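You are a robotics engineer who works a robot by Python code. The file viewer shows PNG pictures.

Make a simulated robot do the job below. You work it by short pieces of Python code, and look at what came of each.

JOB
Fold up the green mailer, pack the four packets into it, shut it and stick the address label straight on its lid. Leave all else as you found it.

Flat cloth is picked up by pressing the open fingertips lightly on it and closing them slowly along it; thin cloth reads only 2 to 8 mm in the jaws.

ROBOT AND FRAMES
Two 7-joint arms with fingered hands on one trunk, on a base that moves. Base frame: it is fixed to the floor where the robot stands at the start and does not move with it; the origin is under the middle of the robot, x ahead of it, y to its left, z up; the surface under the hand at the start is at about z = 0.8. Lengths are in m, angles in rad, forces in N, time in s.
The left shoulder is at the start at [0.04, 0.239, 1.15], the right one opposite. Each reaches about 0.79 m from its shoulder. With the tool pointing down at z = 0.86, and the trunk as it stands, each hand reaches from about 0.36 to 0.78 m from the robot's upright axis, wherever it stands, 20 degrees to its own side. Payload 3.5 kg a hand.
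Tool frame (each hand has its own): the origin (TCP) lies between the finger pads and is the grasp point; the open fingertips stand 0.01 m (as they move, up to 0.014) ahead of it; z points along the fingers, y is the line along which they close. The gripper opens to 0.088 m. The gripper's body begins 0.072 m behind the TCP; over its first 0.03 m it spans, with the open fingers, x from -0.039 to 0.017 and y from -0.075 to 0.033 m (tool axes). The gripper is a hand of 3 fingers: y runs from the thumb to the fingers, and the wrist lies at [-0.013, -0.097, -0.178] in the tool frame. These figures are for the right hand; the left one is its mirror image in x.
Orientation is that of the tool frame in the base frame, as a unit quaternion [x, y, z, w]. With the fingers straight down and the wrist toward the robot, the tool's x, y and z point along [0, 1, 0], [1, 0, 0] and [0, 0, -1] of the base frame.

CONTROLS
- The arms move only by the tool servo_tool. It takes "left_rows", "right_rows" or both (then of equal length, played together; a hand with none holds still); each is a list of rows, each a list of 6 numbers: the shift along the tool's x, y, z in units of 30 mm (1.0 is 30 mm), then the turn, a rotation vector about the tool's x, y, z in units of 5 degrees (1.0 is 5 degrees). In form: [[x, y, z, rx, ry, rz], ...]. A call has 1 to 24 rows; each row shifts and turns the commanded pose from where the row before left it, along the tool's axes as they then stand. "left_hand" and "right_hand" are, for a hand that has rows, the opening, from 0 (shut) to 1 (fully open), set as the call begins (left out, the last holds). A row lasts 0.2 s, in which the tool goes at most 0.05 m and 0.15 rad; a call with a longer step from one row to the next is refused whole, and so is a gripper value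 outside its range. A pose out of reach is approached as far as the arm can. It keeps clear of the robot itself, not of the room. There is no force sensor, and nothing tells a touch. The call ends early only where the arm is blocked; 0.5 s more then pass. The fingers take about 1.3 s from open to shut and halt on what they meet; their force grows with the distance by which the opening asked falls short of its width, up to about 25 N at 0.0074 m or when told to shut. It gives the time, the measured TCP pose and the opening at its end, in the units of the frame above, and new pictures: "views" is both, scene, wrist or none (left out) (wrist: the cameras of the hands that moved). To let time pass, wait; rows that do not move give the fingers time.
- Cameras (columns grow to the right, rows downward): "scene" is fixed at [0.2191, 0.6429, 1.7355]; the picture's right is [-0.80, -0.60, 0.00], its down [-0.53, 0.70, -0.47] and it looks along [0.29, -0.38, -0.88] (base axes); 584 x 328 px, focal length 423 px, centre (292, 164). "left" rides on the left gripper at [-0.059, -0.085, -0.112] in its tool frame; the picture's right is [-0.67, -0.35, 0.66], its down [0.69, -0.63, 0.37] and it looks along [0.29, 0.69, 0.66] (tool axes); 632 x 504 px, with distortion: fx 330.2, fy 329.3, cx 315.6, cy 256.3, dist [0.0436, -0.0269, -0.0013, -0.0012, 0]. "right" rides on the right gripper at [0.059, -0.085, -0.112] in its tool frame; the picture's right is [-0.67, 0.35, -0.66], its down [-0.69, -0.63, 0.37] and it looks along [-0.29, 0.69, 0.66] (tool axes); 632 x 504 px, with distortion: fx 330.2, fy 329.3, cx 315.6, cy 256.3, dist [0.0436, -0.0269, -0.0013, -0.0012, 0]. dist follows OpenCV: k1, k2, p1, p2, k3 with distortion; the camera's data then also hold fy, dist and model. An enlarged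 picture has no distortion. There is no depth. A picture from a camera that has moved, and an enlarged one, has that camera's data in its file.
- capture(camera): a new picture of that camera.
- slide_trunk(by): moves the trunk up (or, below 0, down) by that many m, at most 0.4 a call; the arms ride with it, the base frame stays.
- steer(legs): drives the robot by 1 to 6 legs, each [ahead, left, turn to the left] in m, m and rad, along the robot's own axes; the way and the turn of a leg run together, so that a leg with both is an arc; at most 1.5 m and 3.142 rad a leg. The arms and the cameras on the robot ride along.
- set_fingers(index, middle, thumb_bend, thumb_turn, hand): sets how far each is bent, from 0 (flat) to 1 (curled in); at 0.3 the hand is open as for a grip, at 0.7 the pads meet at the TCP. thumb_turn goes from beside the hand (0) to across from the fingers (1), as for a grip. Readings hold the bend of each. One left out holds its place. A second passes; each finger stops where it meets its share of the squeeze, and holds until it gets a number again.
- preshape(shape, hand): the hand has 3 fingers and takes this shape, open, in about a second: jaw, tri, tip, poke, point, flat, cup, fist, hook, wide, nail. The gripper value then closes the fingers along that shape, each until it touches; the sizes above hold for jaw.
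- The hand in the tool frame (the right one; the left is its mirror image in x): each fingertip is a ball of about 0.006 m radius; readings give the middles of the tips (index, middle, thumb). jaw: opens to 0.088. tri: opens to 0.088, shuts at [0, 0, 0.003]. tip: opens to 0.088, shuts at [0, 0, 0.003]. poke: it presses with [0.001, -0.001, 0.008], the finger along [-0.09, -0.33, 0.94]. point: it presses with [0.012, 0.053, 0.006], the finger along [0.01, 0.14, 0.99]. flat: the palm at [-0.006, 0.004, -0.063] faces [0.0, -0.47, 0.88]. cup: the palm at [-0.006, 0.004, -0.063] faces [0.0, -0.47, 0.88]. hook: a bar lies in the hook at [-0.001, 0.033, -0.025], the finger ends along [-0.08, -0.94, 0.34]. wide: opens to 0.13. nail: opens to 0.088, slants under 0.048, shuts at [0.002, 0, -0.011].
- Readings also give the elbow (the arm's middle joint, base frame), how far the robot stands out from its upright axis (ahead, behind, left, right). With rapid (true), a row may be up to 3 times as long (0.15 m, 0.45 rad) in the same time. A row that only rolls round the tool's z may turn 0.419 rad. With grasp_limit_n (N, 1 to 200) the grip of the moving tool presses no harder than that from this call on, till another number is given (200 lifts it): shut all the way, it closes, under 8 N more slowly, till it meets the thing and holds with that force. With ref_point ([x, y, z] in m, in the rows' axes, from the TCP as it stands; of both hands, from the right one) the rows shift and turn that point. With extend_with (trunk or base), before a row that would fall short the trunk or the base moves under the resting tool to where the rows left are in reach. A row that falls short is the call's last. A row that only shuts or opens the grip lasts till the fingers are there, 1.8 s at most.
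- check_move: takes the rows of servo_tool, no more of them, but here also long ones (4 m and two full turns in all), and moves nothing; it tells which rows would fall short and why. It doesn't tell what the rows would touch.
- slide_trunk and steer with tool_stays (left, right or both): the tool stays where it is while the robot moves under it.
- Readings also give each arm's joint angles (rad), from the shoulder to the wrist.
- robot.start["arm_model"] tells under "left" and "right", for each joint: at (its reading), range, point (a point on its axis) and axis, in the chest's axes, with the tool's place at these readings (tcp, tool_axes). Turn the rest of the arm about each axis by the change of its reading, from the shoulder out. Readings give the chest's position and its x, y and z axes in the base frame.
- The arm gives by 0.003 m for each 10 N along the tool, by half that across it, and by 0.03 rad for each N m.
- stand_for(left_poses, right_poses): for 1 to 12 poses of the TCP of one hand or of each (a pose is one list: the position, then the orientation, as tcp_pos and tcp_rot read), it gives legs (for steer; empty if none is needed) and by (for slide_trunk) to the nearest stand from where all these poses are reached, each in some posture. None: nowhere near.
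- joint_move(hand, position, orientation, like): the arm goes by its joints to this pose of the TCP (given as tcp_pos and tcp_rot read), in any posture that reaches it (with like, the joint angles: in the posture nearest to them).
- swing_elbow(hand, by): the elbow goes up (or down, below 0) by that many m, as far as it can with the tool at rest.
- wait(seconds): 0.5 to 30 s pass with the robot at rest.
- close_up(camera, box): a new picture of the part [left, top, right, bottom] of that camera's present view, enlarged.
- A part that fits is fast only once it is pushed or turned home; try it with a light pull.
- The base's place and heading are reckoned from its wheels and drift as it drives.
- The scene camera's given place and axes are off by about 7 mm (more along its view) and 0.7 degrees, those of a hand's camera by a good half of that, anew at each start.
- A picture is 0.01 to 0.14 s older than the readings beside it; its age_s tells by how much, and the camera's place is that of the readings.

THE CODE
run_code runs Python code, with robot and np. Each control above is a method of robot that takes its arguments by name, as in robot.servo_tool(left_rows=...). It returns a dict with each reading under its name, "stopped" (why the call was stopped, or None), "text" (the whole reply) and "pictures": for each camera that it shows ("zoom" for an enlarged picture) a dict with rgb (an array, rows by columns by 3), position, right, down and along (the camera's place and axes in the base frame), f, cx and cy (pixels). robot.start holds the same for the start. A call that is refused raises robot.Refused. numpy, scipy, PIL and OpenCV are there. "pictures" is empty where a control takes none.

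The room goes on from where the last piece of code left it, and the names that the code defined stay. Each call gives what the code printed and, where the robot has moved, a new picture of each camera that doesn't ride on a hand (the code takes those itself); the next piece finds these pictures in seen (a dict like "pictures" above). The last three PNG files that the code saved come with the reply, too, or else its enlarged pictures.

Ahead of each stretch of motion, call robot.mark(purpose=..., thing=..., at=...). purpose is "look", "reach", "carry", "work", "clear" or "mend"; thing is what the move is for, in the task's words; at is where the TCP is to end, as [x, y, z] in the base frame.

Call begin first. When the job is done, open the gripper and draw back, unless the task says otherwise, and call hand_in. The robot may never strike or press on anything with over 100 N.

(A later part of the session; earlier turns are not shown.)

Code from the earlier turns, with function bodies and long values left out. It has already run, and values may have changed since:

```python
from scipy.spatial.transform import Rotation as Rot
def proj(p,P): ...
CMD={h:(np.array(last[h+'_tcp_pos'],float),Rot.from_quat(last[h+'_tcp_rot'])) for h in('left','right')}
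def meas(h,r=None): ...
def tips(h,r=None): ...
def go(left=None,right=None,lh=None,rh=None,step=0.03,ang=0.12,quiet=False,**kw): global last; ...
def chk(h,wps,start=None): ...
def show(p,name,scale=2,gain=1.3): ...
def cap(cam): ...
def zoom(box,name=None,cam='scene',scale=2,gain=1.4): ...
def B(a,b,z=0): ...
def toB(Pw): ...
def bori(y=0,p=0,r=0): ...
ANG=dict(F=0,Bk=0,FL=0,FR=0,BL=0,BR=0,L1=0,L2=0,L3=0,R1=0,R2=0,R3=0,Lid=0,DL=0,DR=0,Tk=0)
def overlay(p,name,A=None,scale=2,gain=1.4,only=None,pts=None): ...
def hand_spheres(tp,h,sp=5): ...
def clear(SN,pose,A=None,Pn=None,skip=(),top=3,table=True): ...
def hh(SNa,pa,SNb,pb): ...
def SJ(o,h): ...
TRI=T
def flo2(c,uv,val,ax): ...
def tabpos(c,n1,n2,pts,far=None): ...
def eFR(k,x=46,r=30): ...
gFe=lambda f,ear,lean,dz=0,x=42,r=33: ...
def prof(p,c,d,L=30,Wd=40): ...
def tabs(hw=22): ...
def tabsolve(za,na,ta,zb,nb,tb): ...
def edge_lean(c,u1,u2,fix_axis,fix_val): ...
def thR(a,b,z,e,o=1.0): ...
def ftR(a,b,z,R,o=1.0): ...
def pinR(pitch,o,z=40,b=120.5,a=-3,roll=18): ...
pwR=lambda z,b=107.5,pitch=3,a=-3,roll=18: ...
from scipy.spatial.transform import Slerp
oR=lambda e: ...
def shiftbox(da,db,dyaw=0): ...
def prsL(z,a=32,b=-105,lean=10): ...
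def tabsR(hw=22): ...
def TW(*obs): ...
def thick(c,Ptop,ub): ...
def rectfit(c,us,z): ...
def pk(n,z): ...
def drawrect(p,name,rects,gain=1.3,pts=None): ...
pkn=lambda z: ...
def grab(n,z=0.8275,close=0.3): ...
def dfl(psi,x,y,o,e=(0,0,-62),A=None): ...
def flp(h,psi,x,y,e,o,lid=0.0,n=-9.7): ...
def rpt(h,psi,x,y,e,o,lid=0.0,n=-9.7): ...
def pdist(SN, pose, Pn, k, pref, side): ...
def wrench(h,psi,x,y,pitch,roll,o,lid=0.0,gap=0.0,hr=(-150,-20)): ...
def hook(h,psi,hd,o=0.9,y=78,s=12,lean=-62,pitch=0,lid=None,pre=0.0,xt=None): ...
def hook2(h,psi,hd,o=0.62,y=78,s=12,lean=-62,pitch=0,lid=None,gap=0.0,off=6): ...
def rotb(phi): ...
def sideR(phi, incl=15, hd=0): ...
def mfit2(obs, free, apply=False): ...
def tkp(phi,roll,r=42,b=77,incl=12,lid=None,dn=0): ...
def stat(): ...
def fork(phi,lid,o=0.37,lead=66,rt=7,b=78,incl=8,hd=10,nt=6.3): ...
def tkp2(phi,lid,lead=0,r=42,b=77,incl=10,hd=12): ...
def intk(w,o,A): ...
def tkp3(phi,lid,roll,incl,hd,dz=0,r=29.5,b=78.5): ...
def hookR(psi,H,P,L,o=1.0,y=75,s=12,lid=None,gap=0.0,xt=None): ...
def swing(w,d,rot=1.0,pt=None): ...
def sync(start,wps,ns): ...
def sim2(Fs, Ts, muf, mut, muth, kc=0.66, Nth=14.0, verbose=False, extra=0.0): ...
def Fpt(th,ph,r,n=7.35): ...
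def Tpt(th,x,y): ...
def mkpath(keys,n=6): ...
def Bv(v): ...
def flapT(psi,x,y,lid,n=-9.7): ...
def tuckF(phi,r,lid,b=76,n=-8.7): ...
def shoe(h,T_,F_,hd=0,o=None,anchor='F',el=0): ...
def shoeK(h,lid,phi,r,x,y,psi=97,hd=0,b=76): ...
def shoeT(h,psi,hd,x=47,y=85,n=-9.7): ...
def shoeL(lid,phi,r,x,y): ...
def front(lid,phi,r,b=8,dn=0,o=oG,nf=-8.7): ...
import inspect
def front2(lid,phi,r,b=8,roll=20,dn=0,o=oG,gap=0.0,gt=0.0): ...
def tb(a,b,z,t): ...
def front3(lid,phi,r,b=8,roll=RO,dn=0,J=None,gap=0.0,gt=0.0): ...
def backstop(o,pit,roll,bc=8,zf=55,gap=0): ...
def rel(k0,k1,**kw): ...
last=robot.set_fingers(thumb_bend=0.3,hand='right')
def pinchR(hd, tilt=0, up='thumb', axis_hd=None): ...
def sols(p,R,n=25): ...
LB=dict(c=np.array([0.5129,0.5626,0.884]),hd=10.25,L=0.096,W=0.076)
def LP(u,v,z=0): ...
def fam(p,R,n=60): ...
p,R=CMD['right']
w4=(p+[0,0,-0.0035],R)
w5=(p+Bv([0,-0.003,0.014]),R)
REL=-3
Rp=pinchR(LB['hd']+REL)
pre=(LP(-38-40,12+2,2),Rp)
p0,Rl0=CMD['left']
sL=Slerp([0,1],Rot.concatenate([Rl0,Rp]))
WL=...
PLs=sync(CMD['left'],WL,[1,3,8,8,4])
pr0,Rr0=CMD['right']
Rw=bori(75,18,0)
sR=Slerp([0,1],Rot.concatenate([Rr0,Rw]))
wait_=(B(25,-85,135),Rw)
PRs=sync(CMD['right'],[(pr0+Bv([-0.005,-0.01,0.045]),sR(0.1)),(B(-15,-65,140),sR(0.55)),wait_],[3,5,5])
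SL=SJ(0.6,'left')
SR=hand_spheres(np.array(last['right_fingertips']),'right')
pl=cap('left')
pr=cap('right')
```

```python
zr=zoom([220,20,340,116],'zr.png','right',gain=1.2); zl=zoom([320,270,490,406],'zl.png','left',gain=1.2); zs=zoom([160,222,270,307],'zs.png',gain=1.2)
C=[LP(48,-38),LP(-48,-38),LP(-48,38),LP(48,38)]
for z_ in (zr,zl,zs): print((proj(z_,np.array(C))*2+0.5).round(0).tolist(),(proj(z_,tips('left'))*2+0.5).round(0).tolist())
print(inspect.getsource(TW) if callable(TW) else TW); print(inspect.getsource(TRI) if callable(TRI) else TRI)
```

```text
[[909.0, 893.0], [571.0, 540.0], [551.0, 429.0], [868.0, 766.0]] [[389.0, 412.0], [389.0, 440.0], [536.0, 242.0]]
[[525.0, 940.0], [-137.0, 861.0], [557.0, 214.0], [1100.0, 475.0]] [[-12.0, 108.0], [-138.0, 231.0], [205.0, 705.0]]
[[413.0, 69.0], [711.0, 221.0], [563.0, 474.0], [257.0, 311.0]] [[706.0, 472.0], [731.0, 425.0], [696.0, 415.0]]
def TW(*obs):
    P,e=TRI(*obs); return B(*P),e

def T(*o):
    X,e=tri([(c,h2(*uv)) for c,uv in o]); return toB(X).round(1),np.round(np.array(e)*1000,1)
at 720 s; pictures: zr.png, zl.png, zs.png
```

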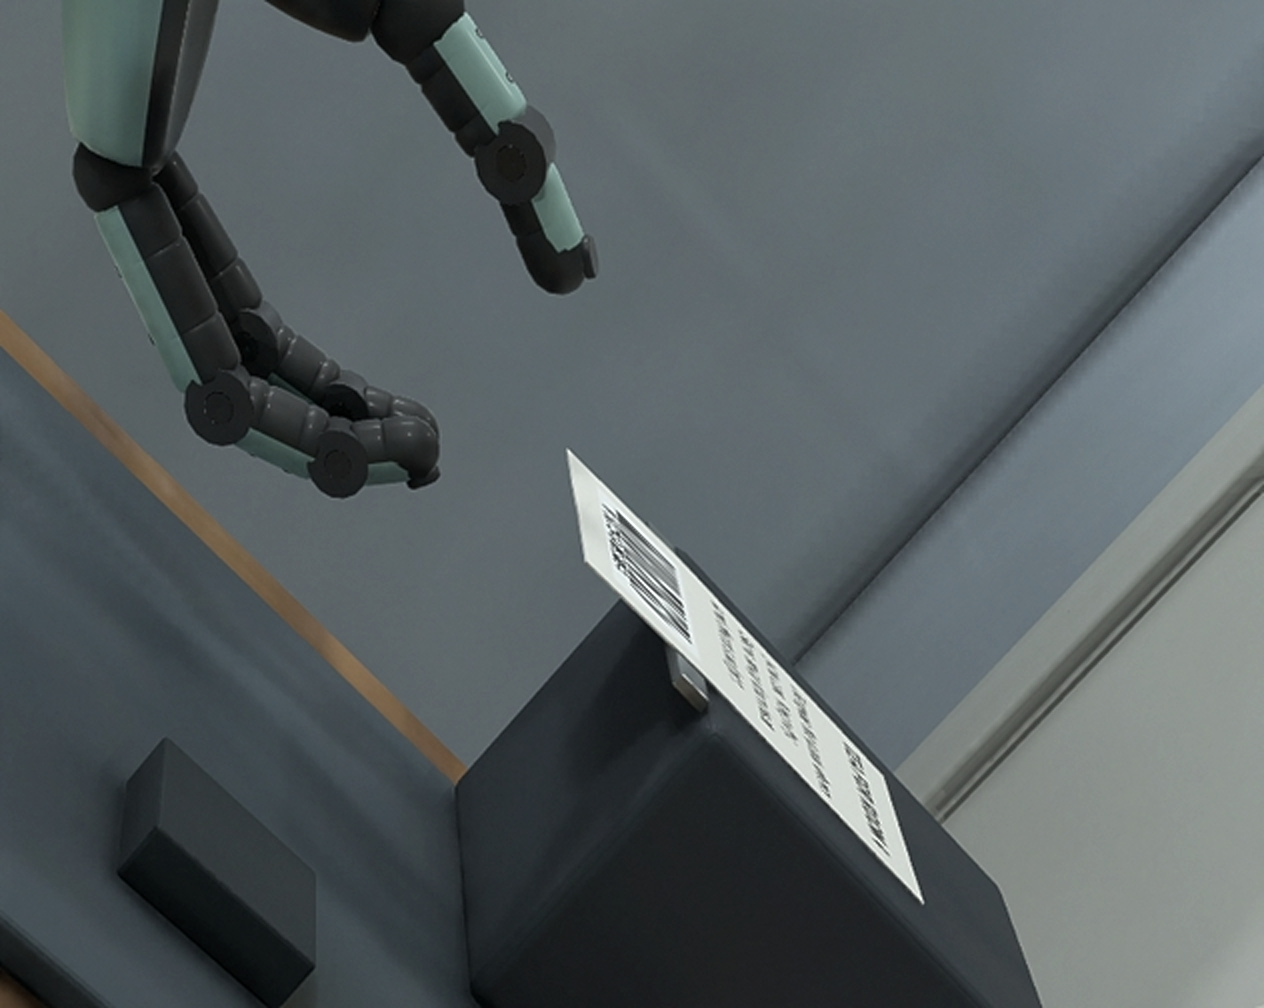

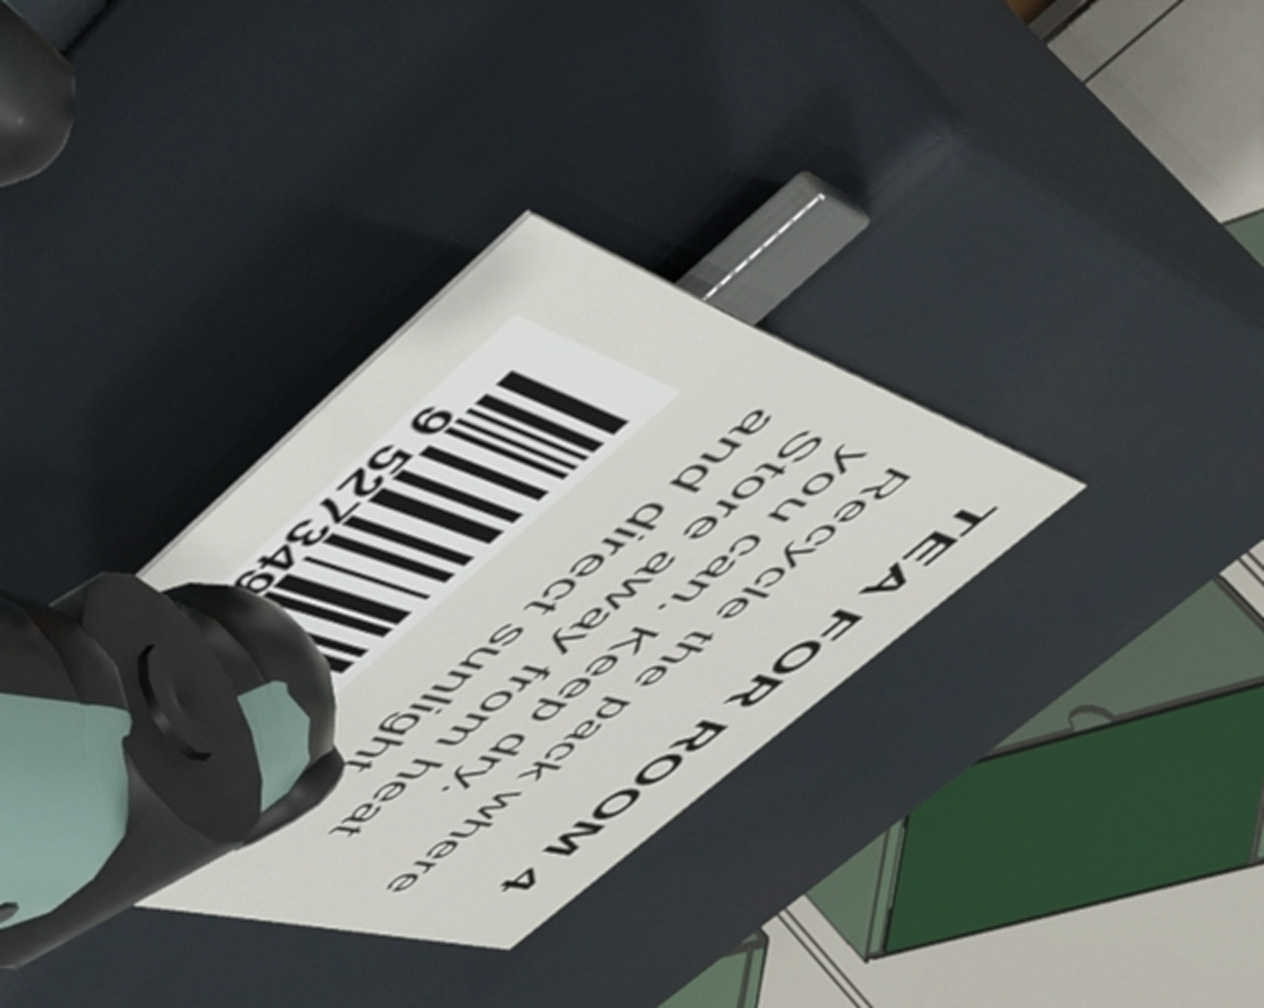

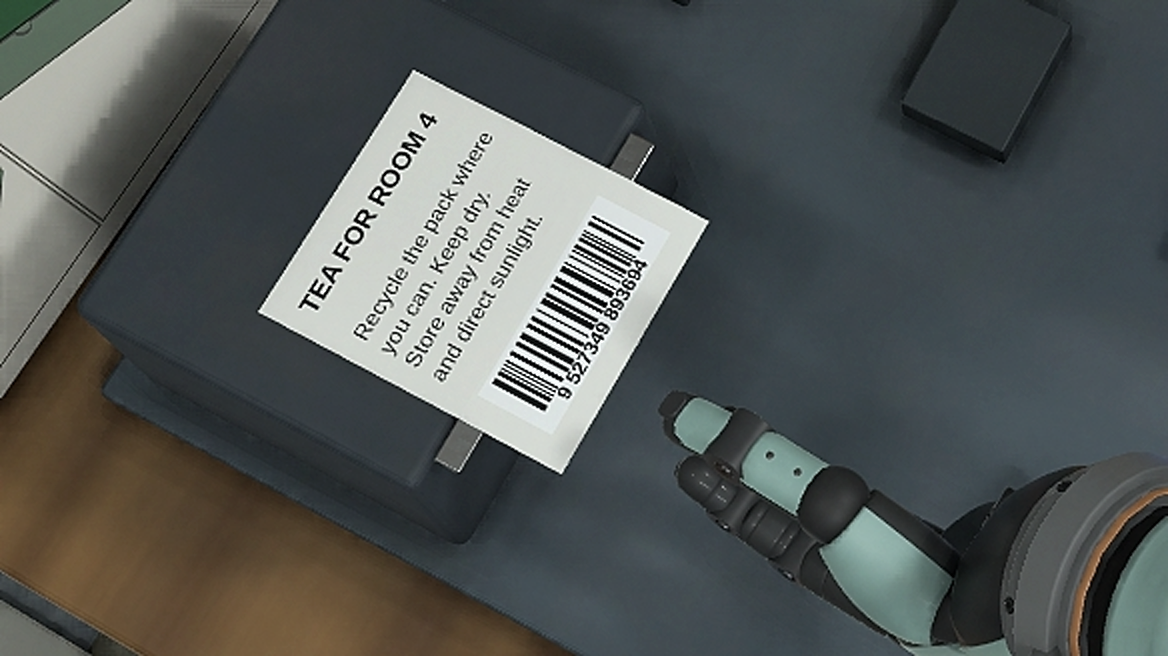

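```python
for a,b in (((530,211),(562,473)),((1087,486),(258,312)),((511,950),(413,70))): print(TW((zl,a),(zs,b)))
print(np.array(C).round(4))
LB['c'][2]=0.8832
pick=(LP(-38,12)+np.array([0.0012,0.0006,-0.0005]),Rp)
robot.mark(purpose='reach',thing='address label',at=pick[0].tolist())
go(left=sync(CMD['left'],[(pick[0]-Rp.apply([0,0,0.008]),Rp),pick],[2,1]),step=0.045,ang=0.149)
zr=zoom([220,20,340,116],'zr0.png','right',gain=1.2)
e=meas('left')[0]-LP(-38,12); print('off mm',(e*1000).round(1))
if np.abs(e).max()<0.003:
    go(left=[pick],lh=0.0,step=0.045,ang=0.149); print(np.array(last['left_fingertips']))
zr=zoom([220,20,340,116],'zr.png','right',gain=1.2); zl=zoom([240,220,450,388],'zl.png','left',gain=1.2)
```

```text
(array([0.4597, 0.5906, 0.8821]), array([0.7, 0.7]))
(array([0.5528, 0.6078, 0.8843]), array([0.8, 0.8]))
(array([0.5662, 0.533 , 0.8844]), array([0.9, 0.9]))
[[0.5669 0.5337 0.884 ]
 [0.4724 0.5167 0.884 ]
 [0.4589 0.5915 0.884 ]
 [0.5534 0.6085 0.884 ]]
left tcp [0.4727 0.5687 0.8868] err mm [-1.9  0.5  4.1] ang [0.1 0.1 0.6] w 0.0311 bend [0.55, 0.55, 0.56, 1.0]
off mm [-0.7  1.1  3.6]
at 721 s; pictures: scene, zr0.png, zr.png, zl.png
```

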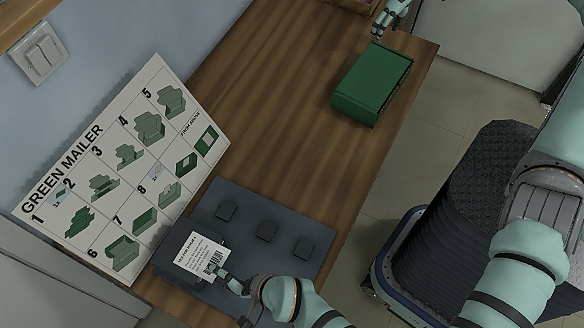

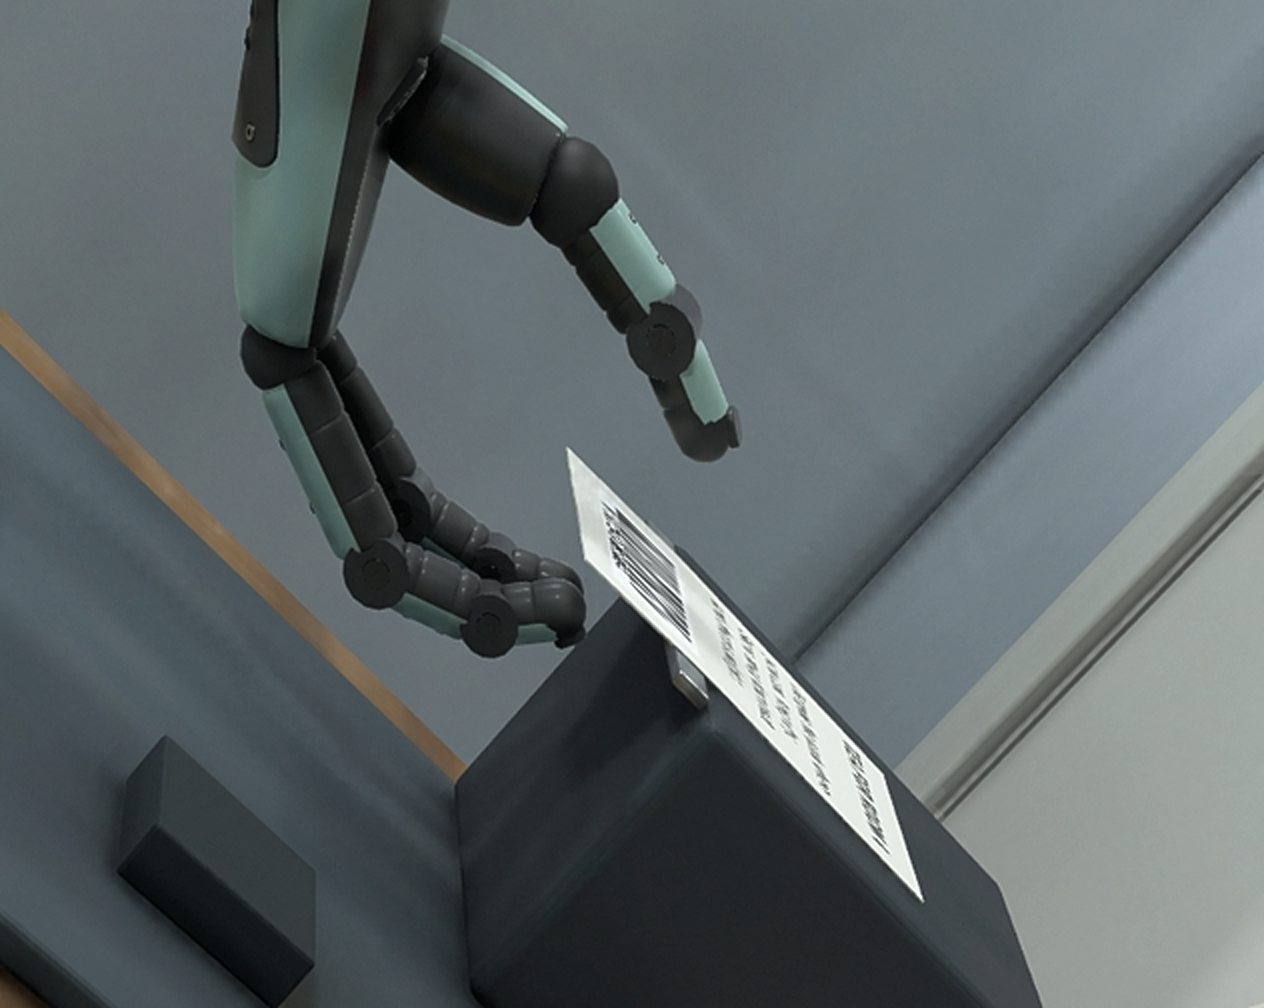

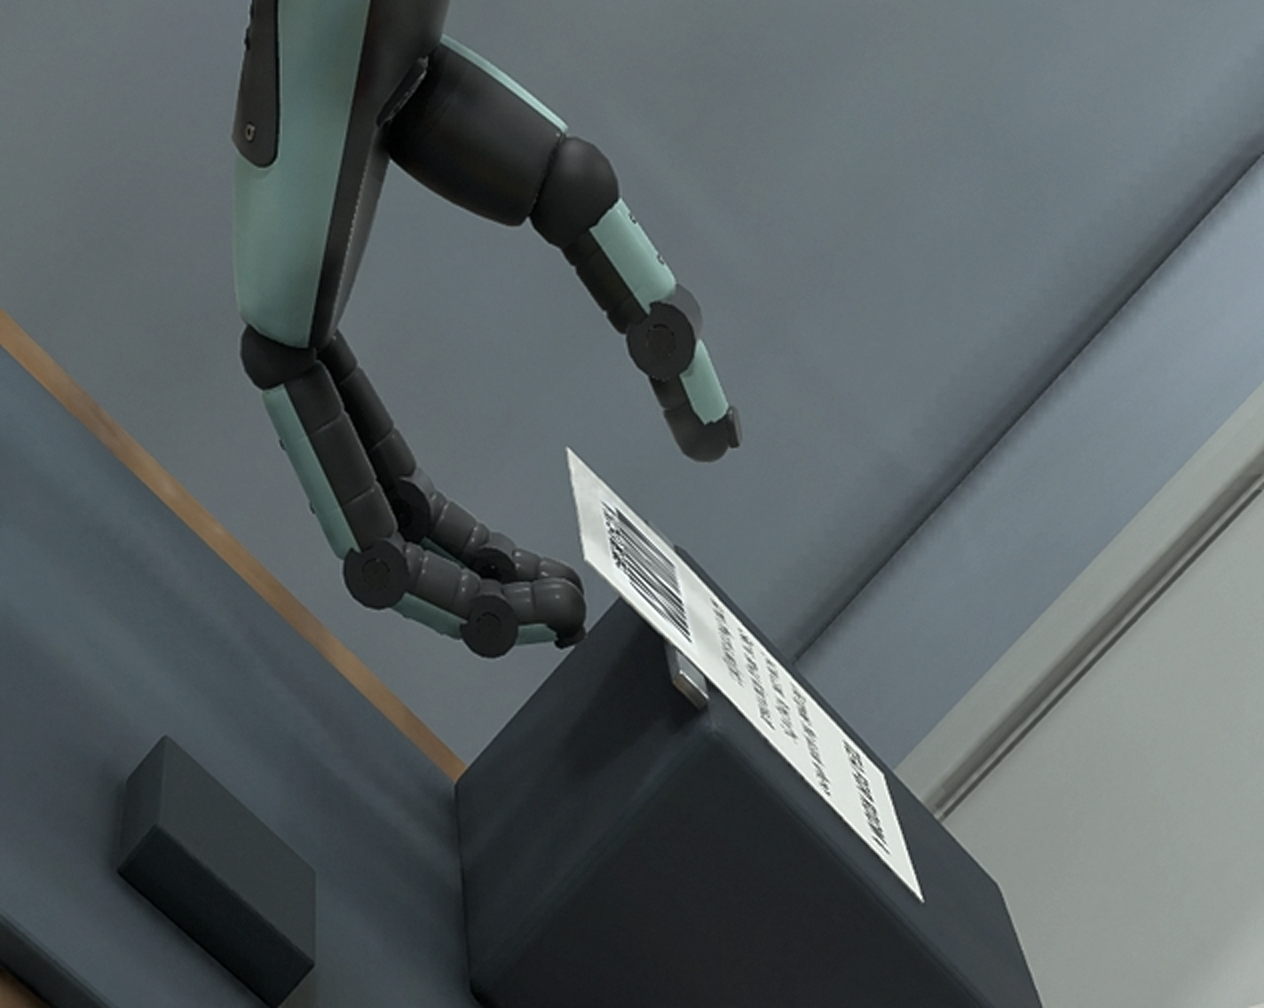

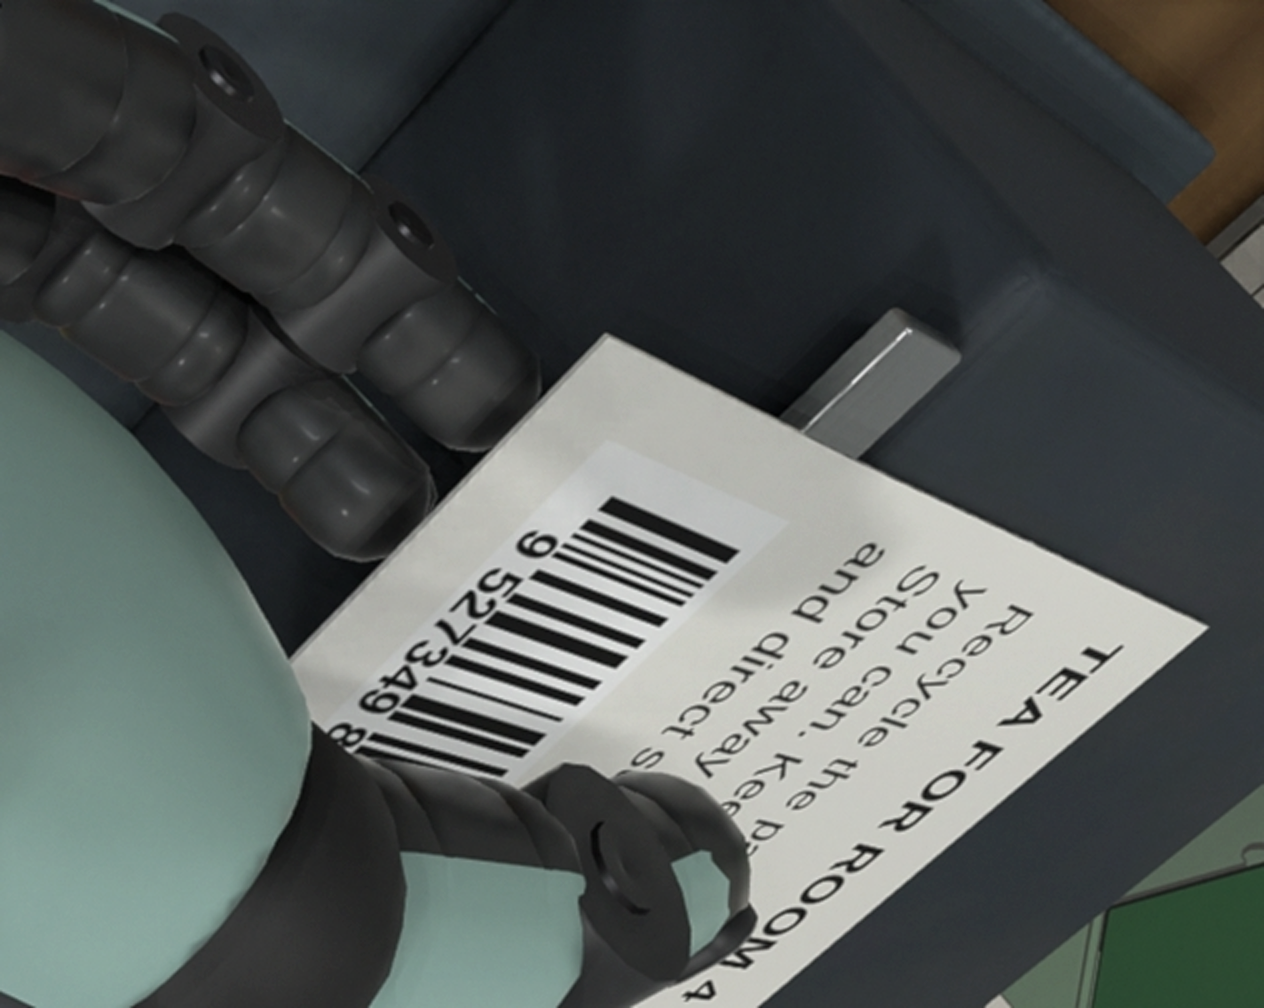

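```python
pick=(pick[0]+np.array([0.001,0,-0.004]),Rp)
robot.mark(purpose='reach',thing='address label',at=pick[0].tolist())
go(left=[pick,pick,pick,pick,pick],lh=0.0,step=0.045,ang=0.149); print(np.array(last['left_fingertips']))
zr=zoom([220,20,340,116],'zr.png','right',gain=1.2); zl=zoom([240,220,450,388],'zl.png','left',gain=1.2)
```

```text
left tcp [0.4731 0.5681 0.8804] err mm [-2.5 -0.1  1.7] ang [-0.   0.1  0.4] w 0.0 bend [0.7, 0.7, 0.7, 1.0]
[[-0.0051  0.0035  0.0043]
 [ 0.0094  0.0021  0.0043]
 [ 0.0005 -0.0071  0.0028]]
at 723 s; pictures: scene, zr.png, zl.png
```

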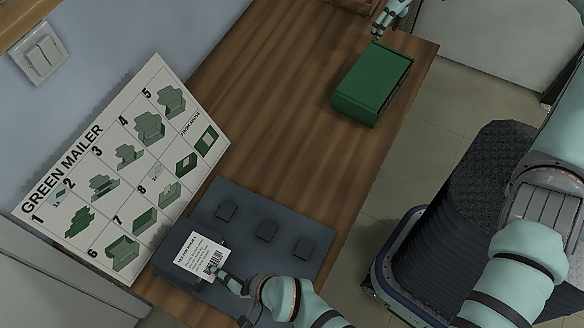

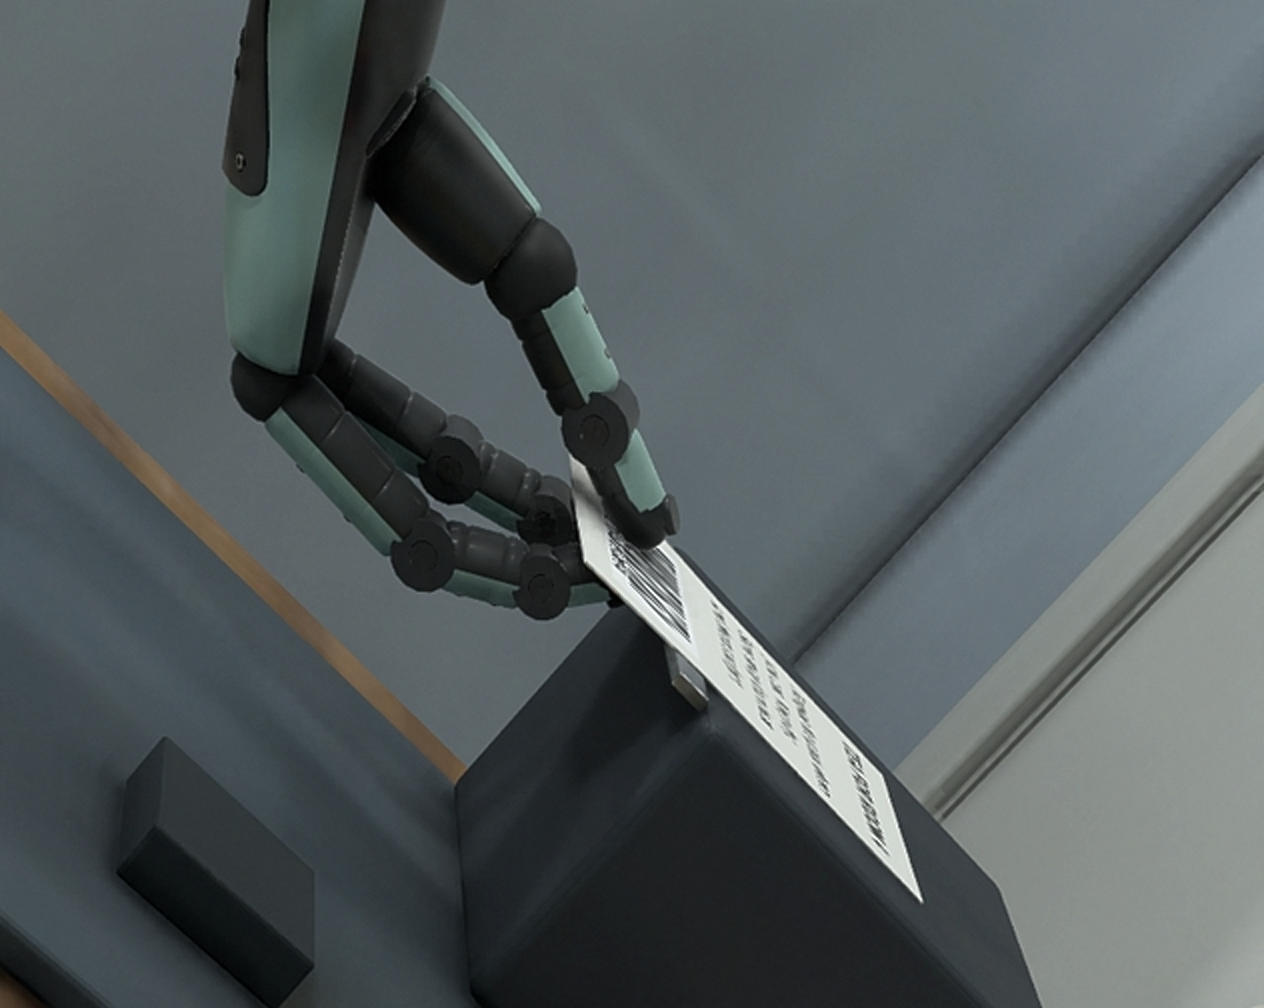

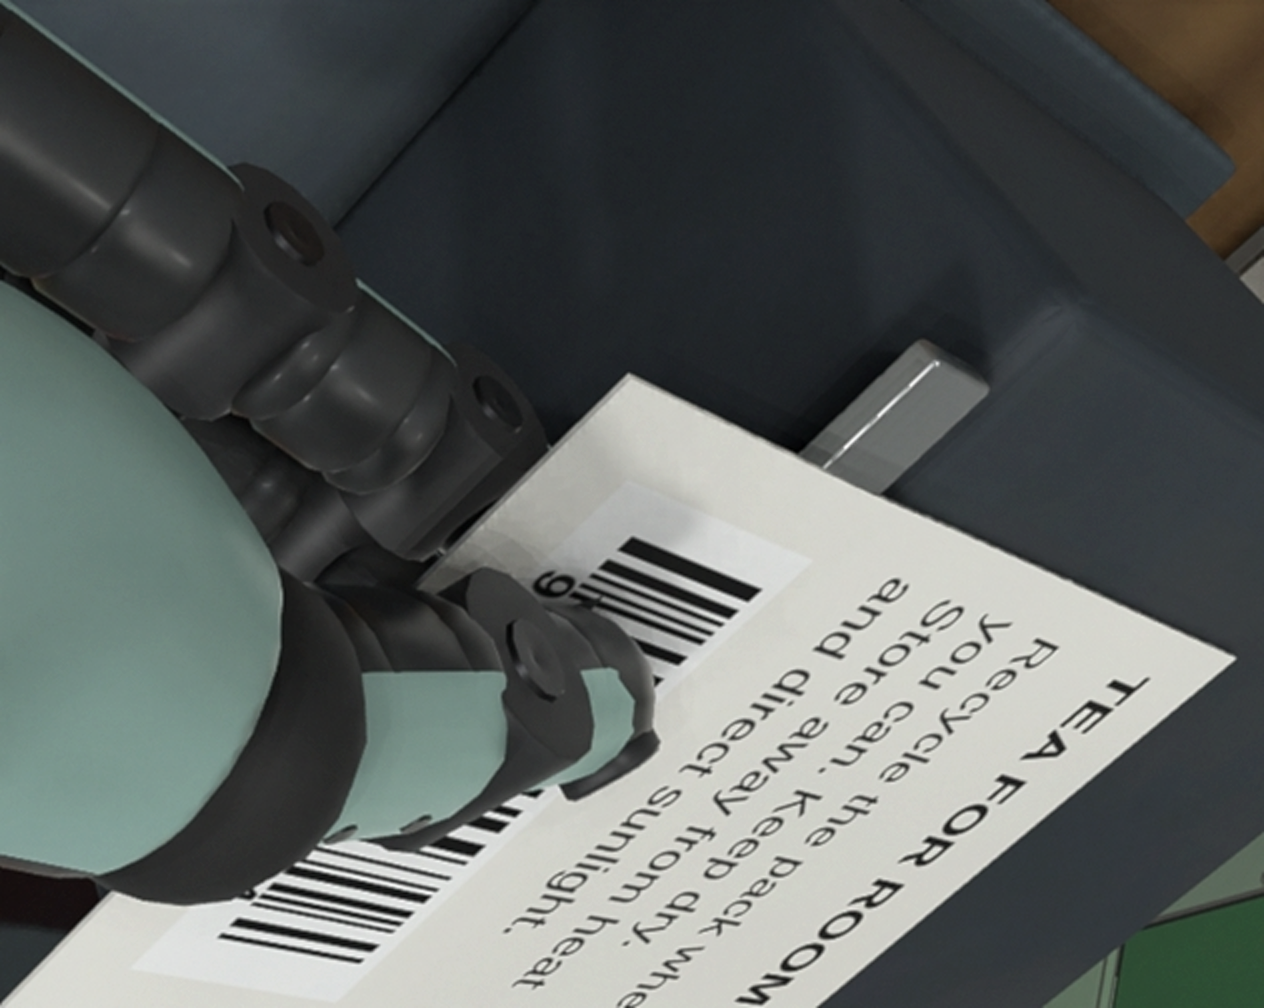

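```python
ax=Rot.from_euler('z',LB['hd'],degrees=True).apply([1,0,0])
w1=(pick[0]-ax*0.012+[0,0,0.004],Rp); w2=(pick[0]-ax*0.026+[0,-0.008,0.034],Rp)
robot.mark(purpose='carry',thing='address label',at=w2[0].tolist())
go(left=sync(CMD['left'],[w1,w2],[3,3]),step=0.045,ang=0.149); print(np.array(last['left_fingertips']))
zr=zoom([220,10,340,106],'zr.png','right',gain=1.2); zl=zoom([240,220,480,412],'zl.png','left',gain=1.2); zs=zoom([170,222,280,307],'zs.png',gain=1.2)
```

```text
left tcp [0.4486 0.5547 0.9138] err mm [-1.4 -0.9  1.1] ang [0.  0.2 0.7] w 0.0 bend [0.71, 0.72, 0.7, 1.0]
[[-0.0046 -0.0018  0.0026]
 [ 0.0109 -0.0011  0.0033]
 [ 0.0014 -0.0012  0.0016]]
at 724 s; pictures: scene, zr.png, zl.png, zs.png
```

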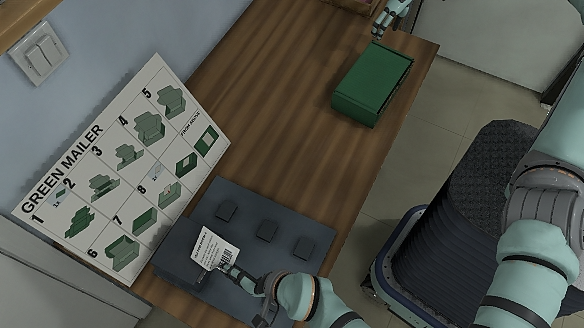

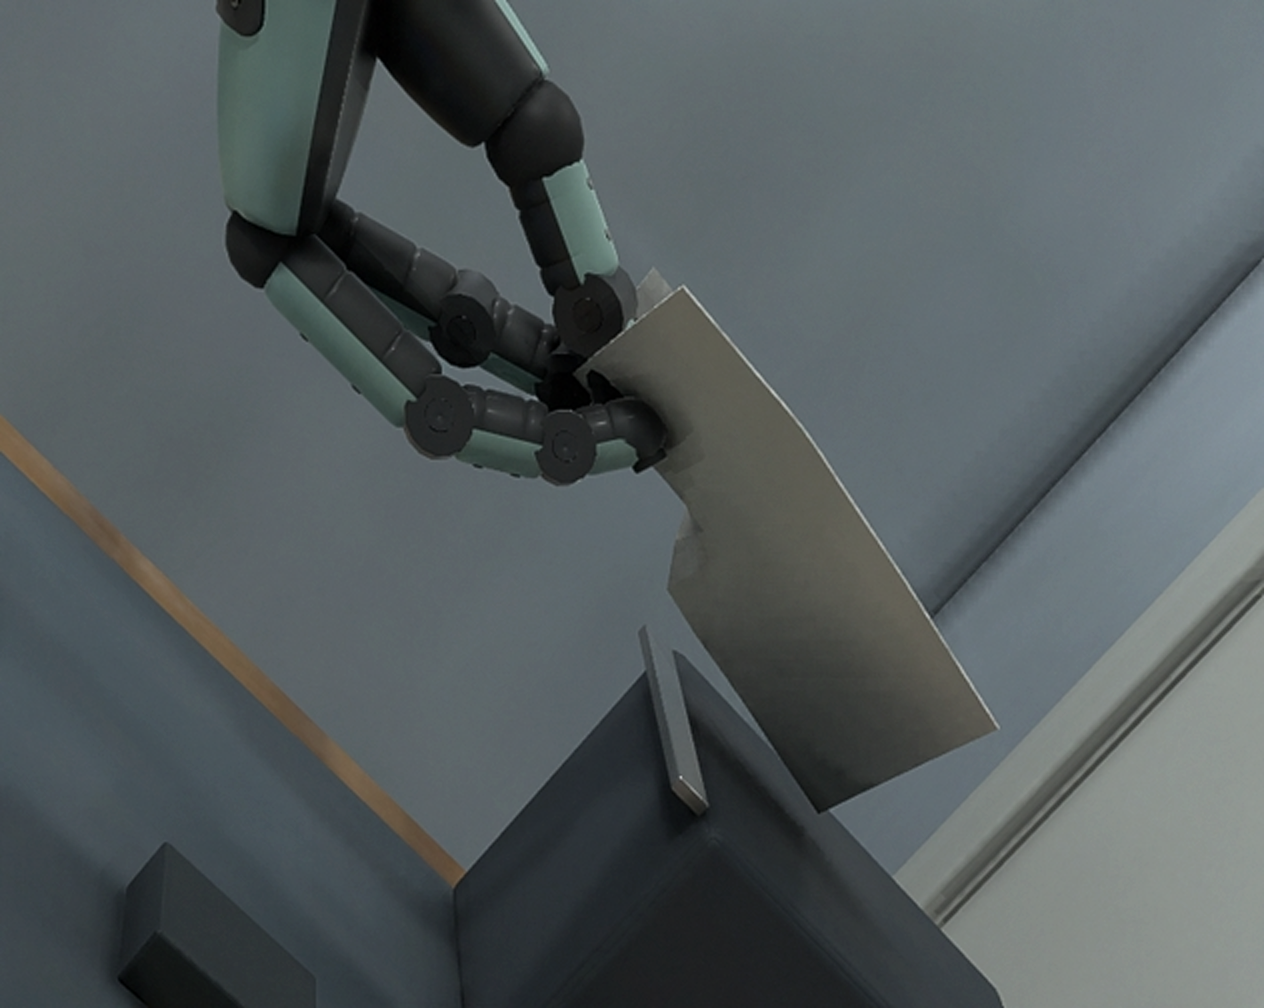

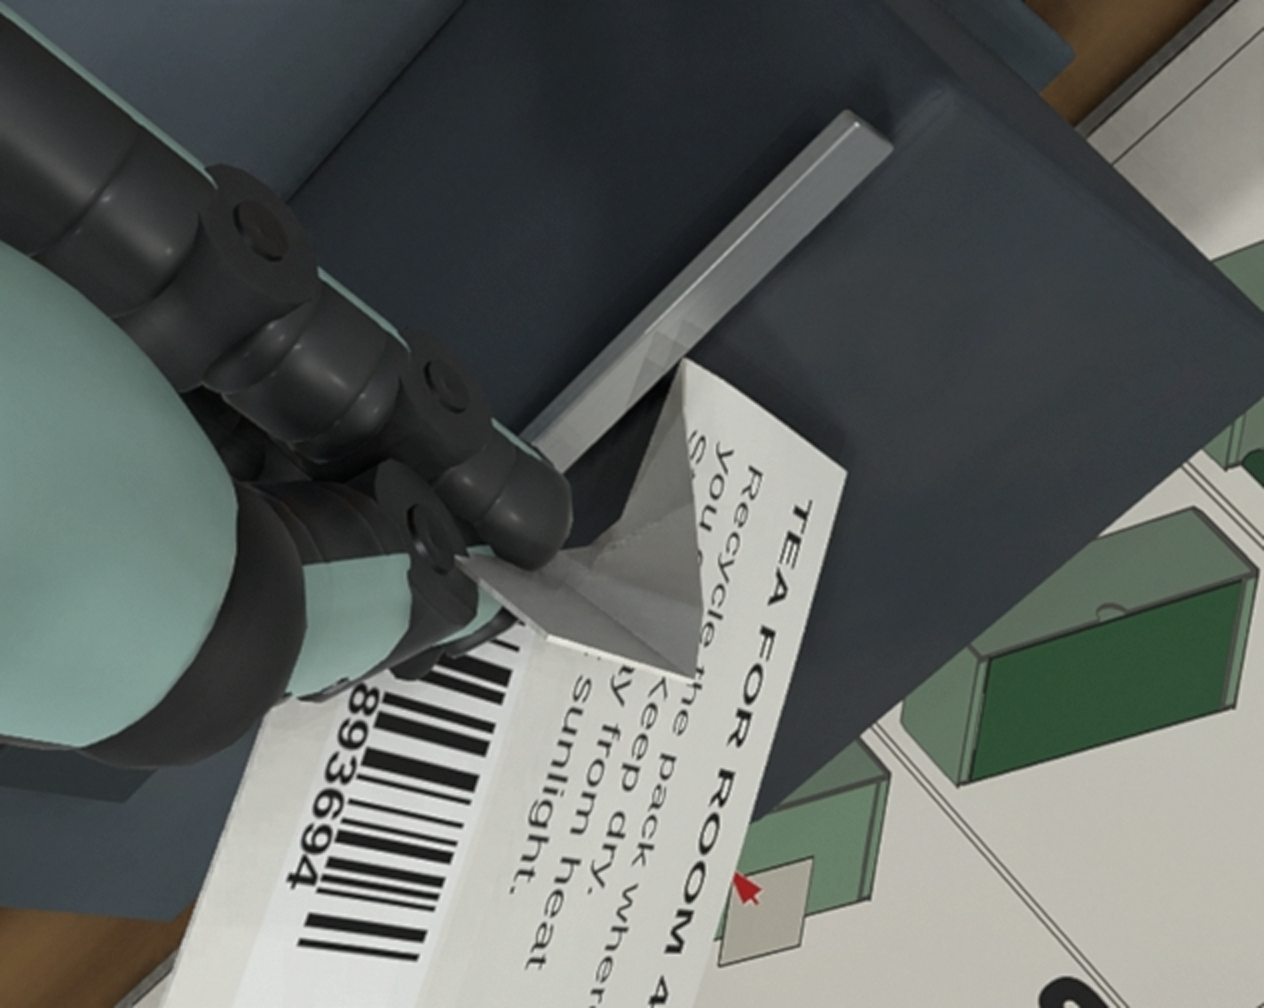

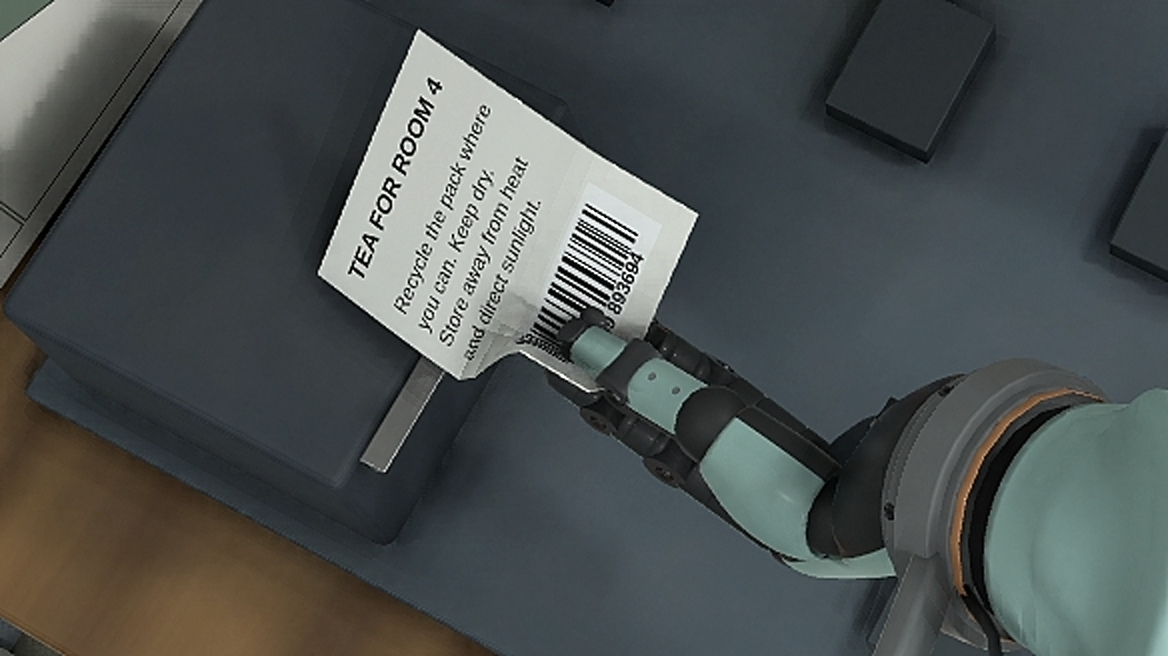

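```python
w3=(w2[0]+[0,-0.012,0.012],Rp)
robot.mark(purpose='carry',thing='address label',at=w3[0].tolist())
go(left=sync(CMD['left'],[w3],[3]),step=0.045,ang=0.149,grasp_limit_n=7); print(np.array(last['left_fingertips']))
zr=zoom([220,0,340,96],'zr.png','right',gain=1.2); zl=zoom([240,220,480,412],'zl.png','left',gain=1.2); zs=zoom([170,215,280,300],'zs.png',gain=1.2)
```

```text
left tcp [0.4493 0.5432 0.9248] err mm [-0.7 -0.4  0.1] ang [0.  0.2 0.5] w 0.0 bend [0.71, 0.72, 0.7, 1.0]
[[-0.0046 -0.0018  0.0022]
 [ 0.0102 -0.0007  0.0033]
 [ 0.002  -0.0025  0.0015]]
at 726 s; pictures: scene, zr.png, zl.png, zs.png
```

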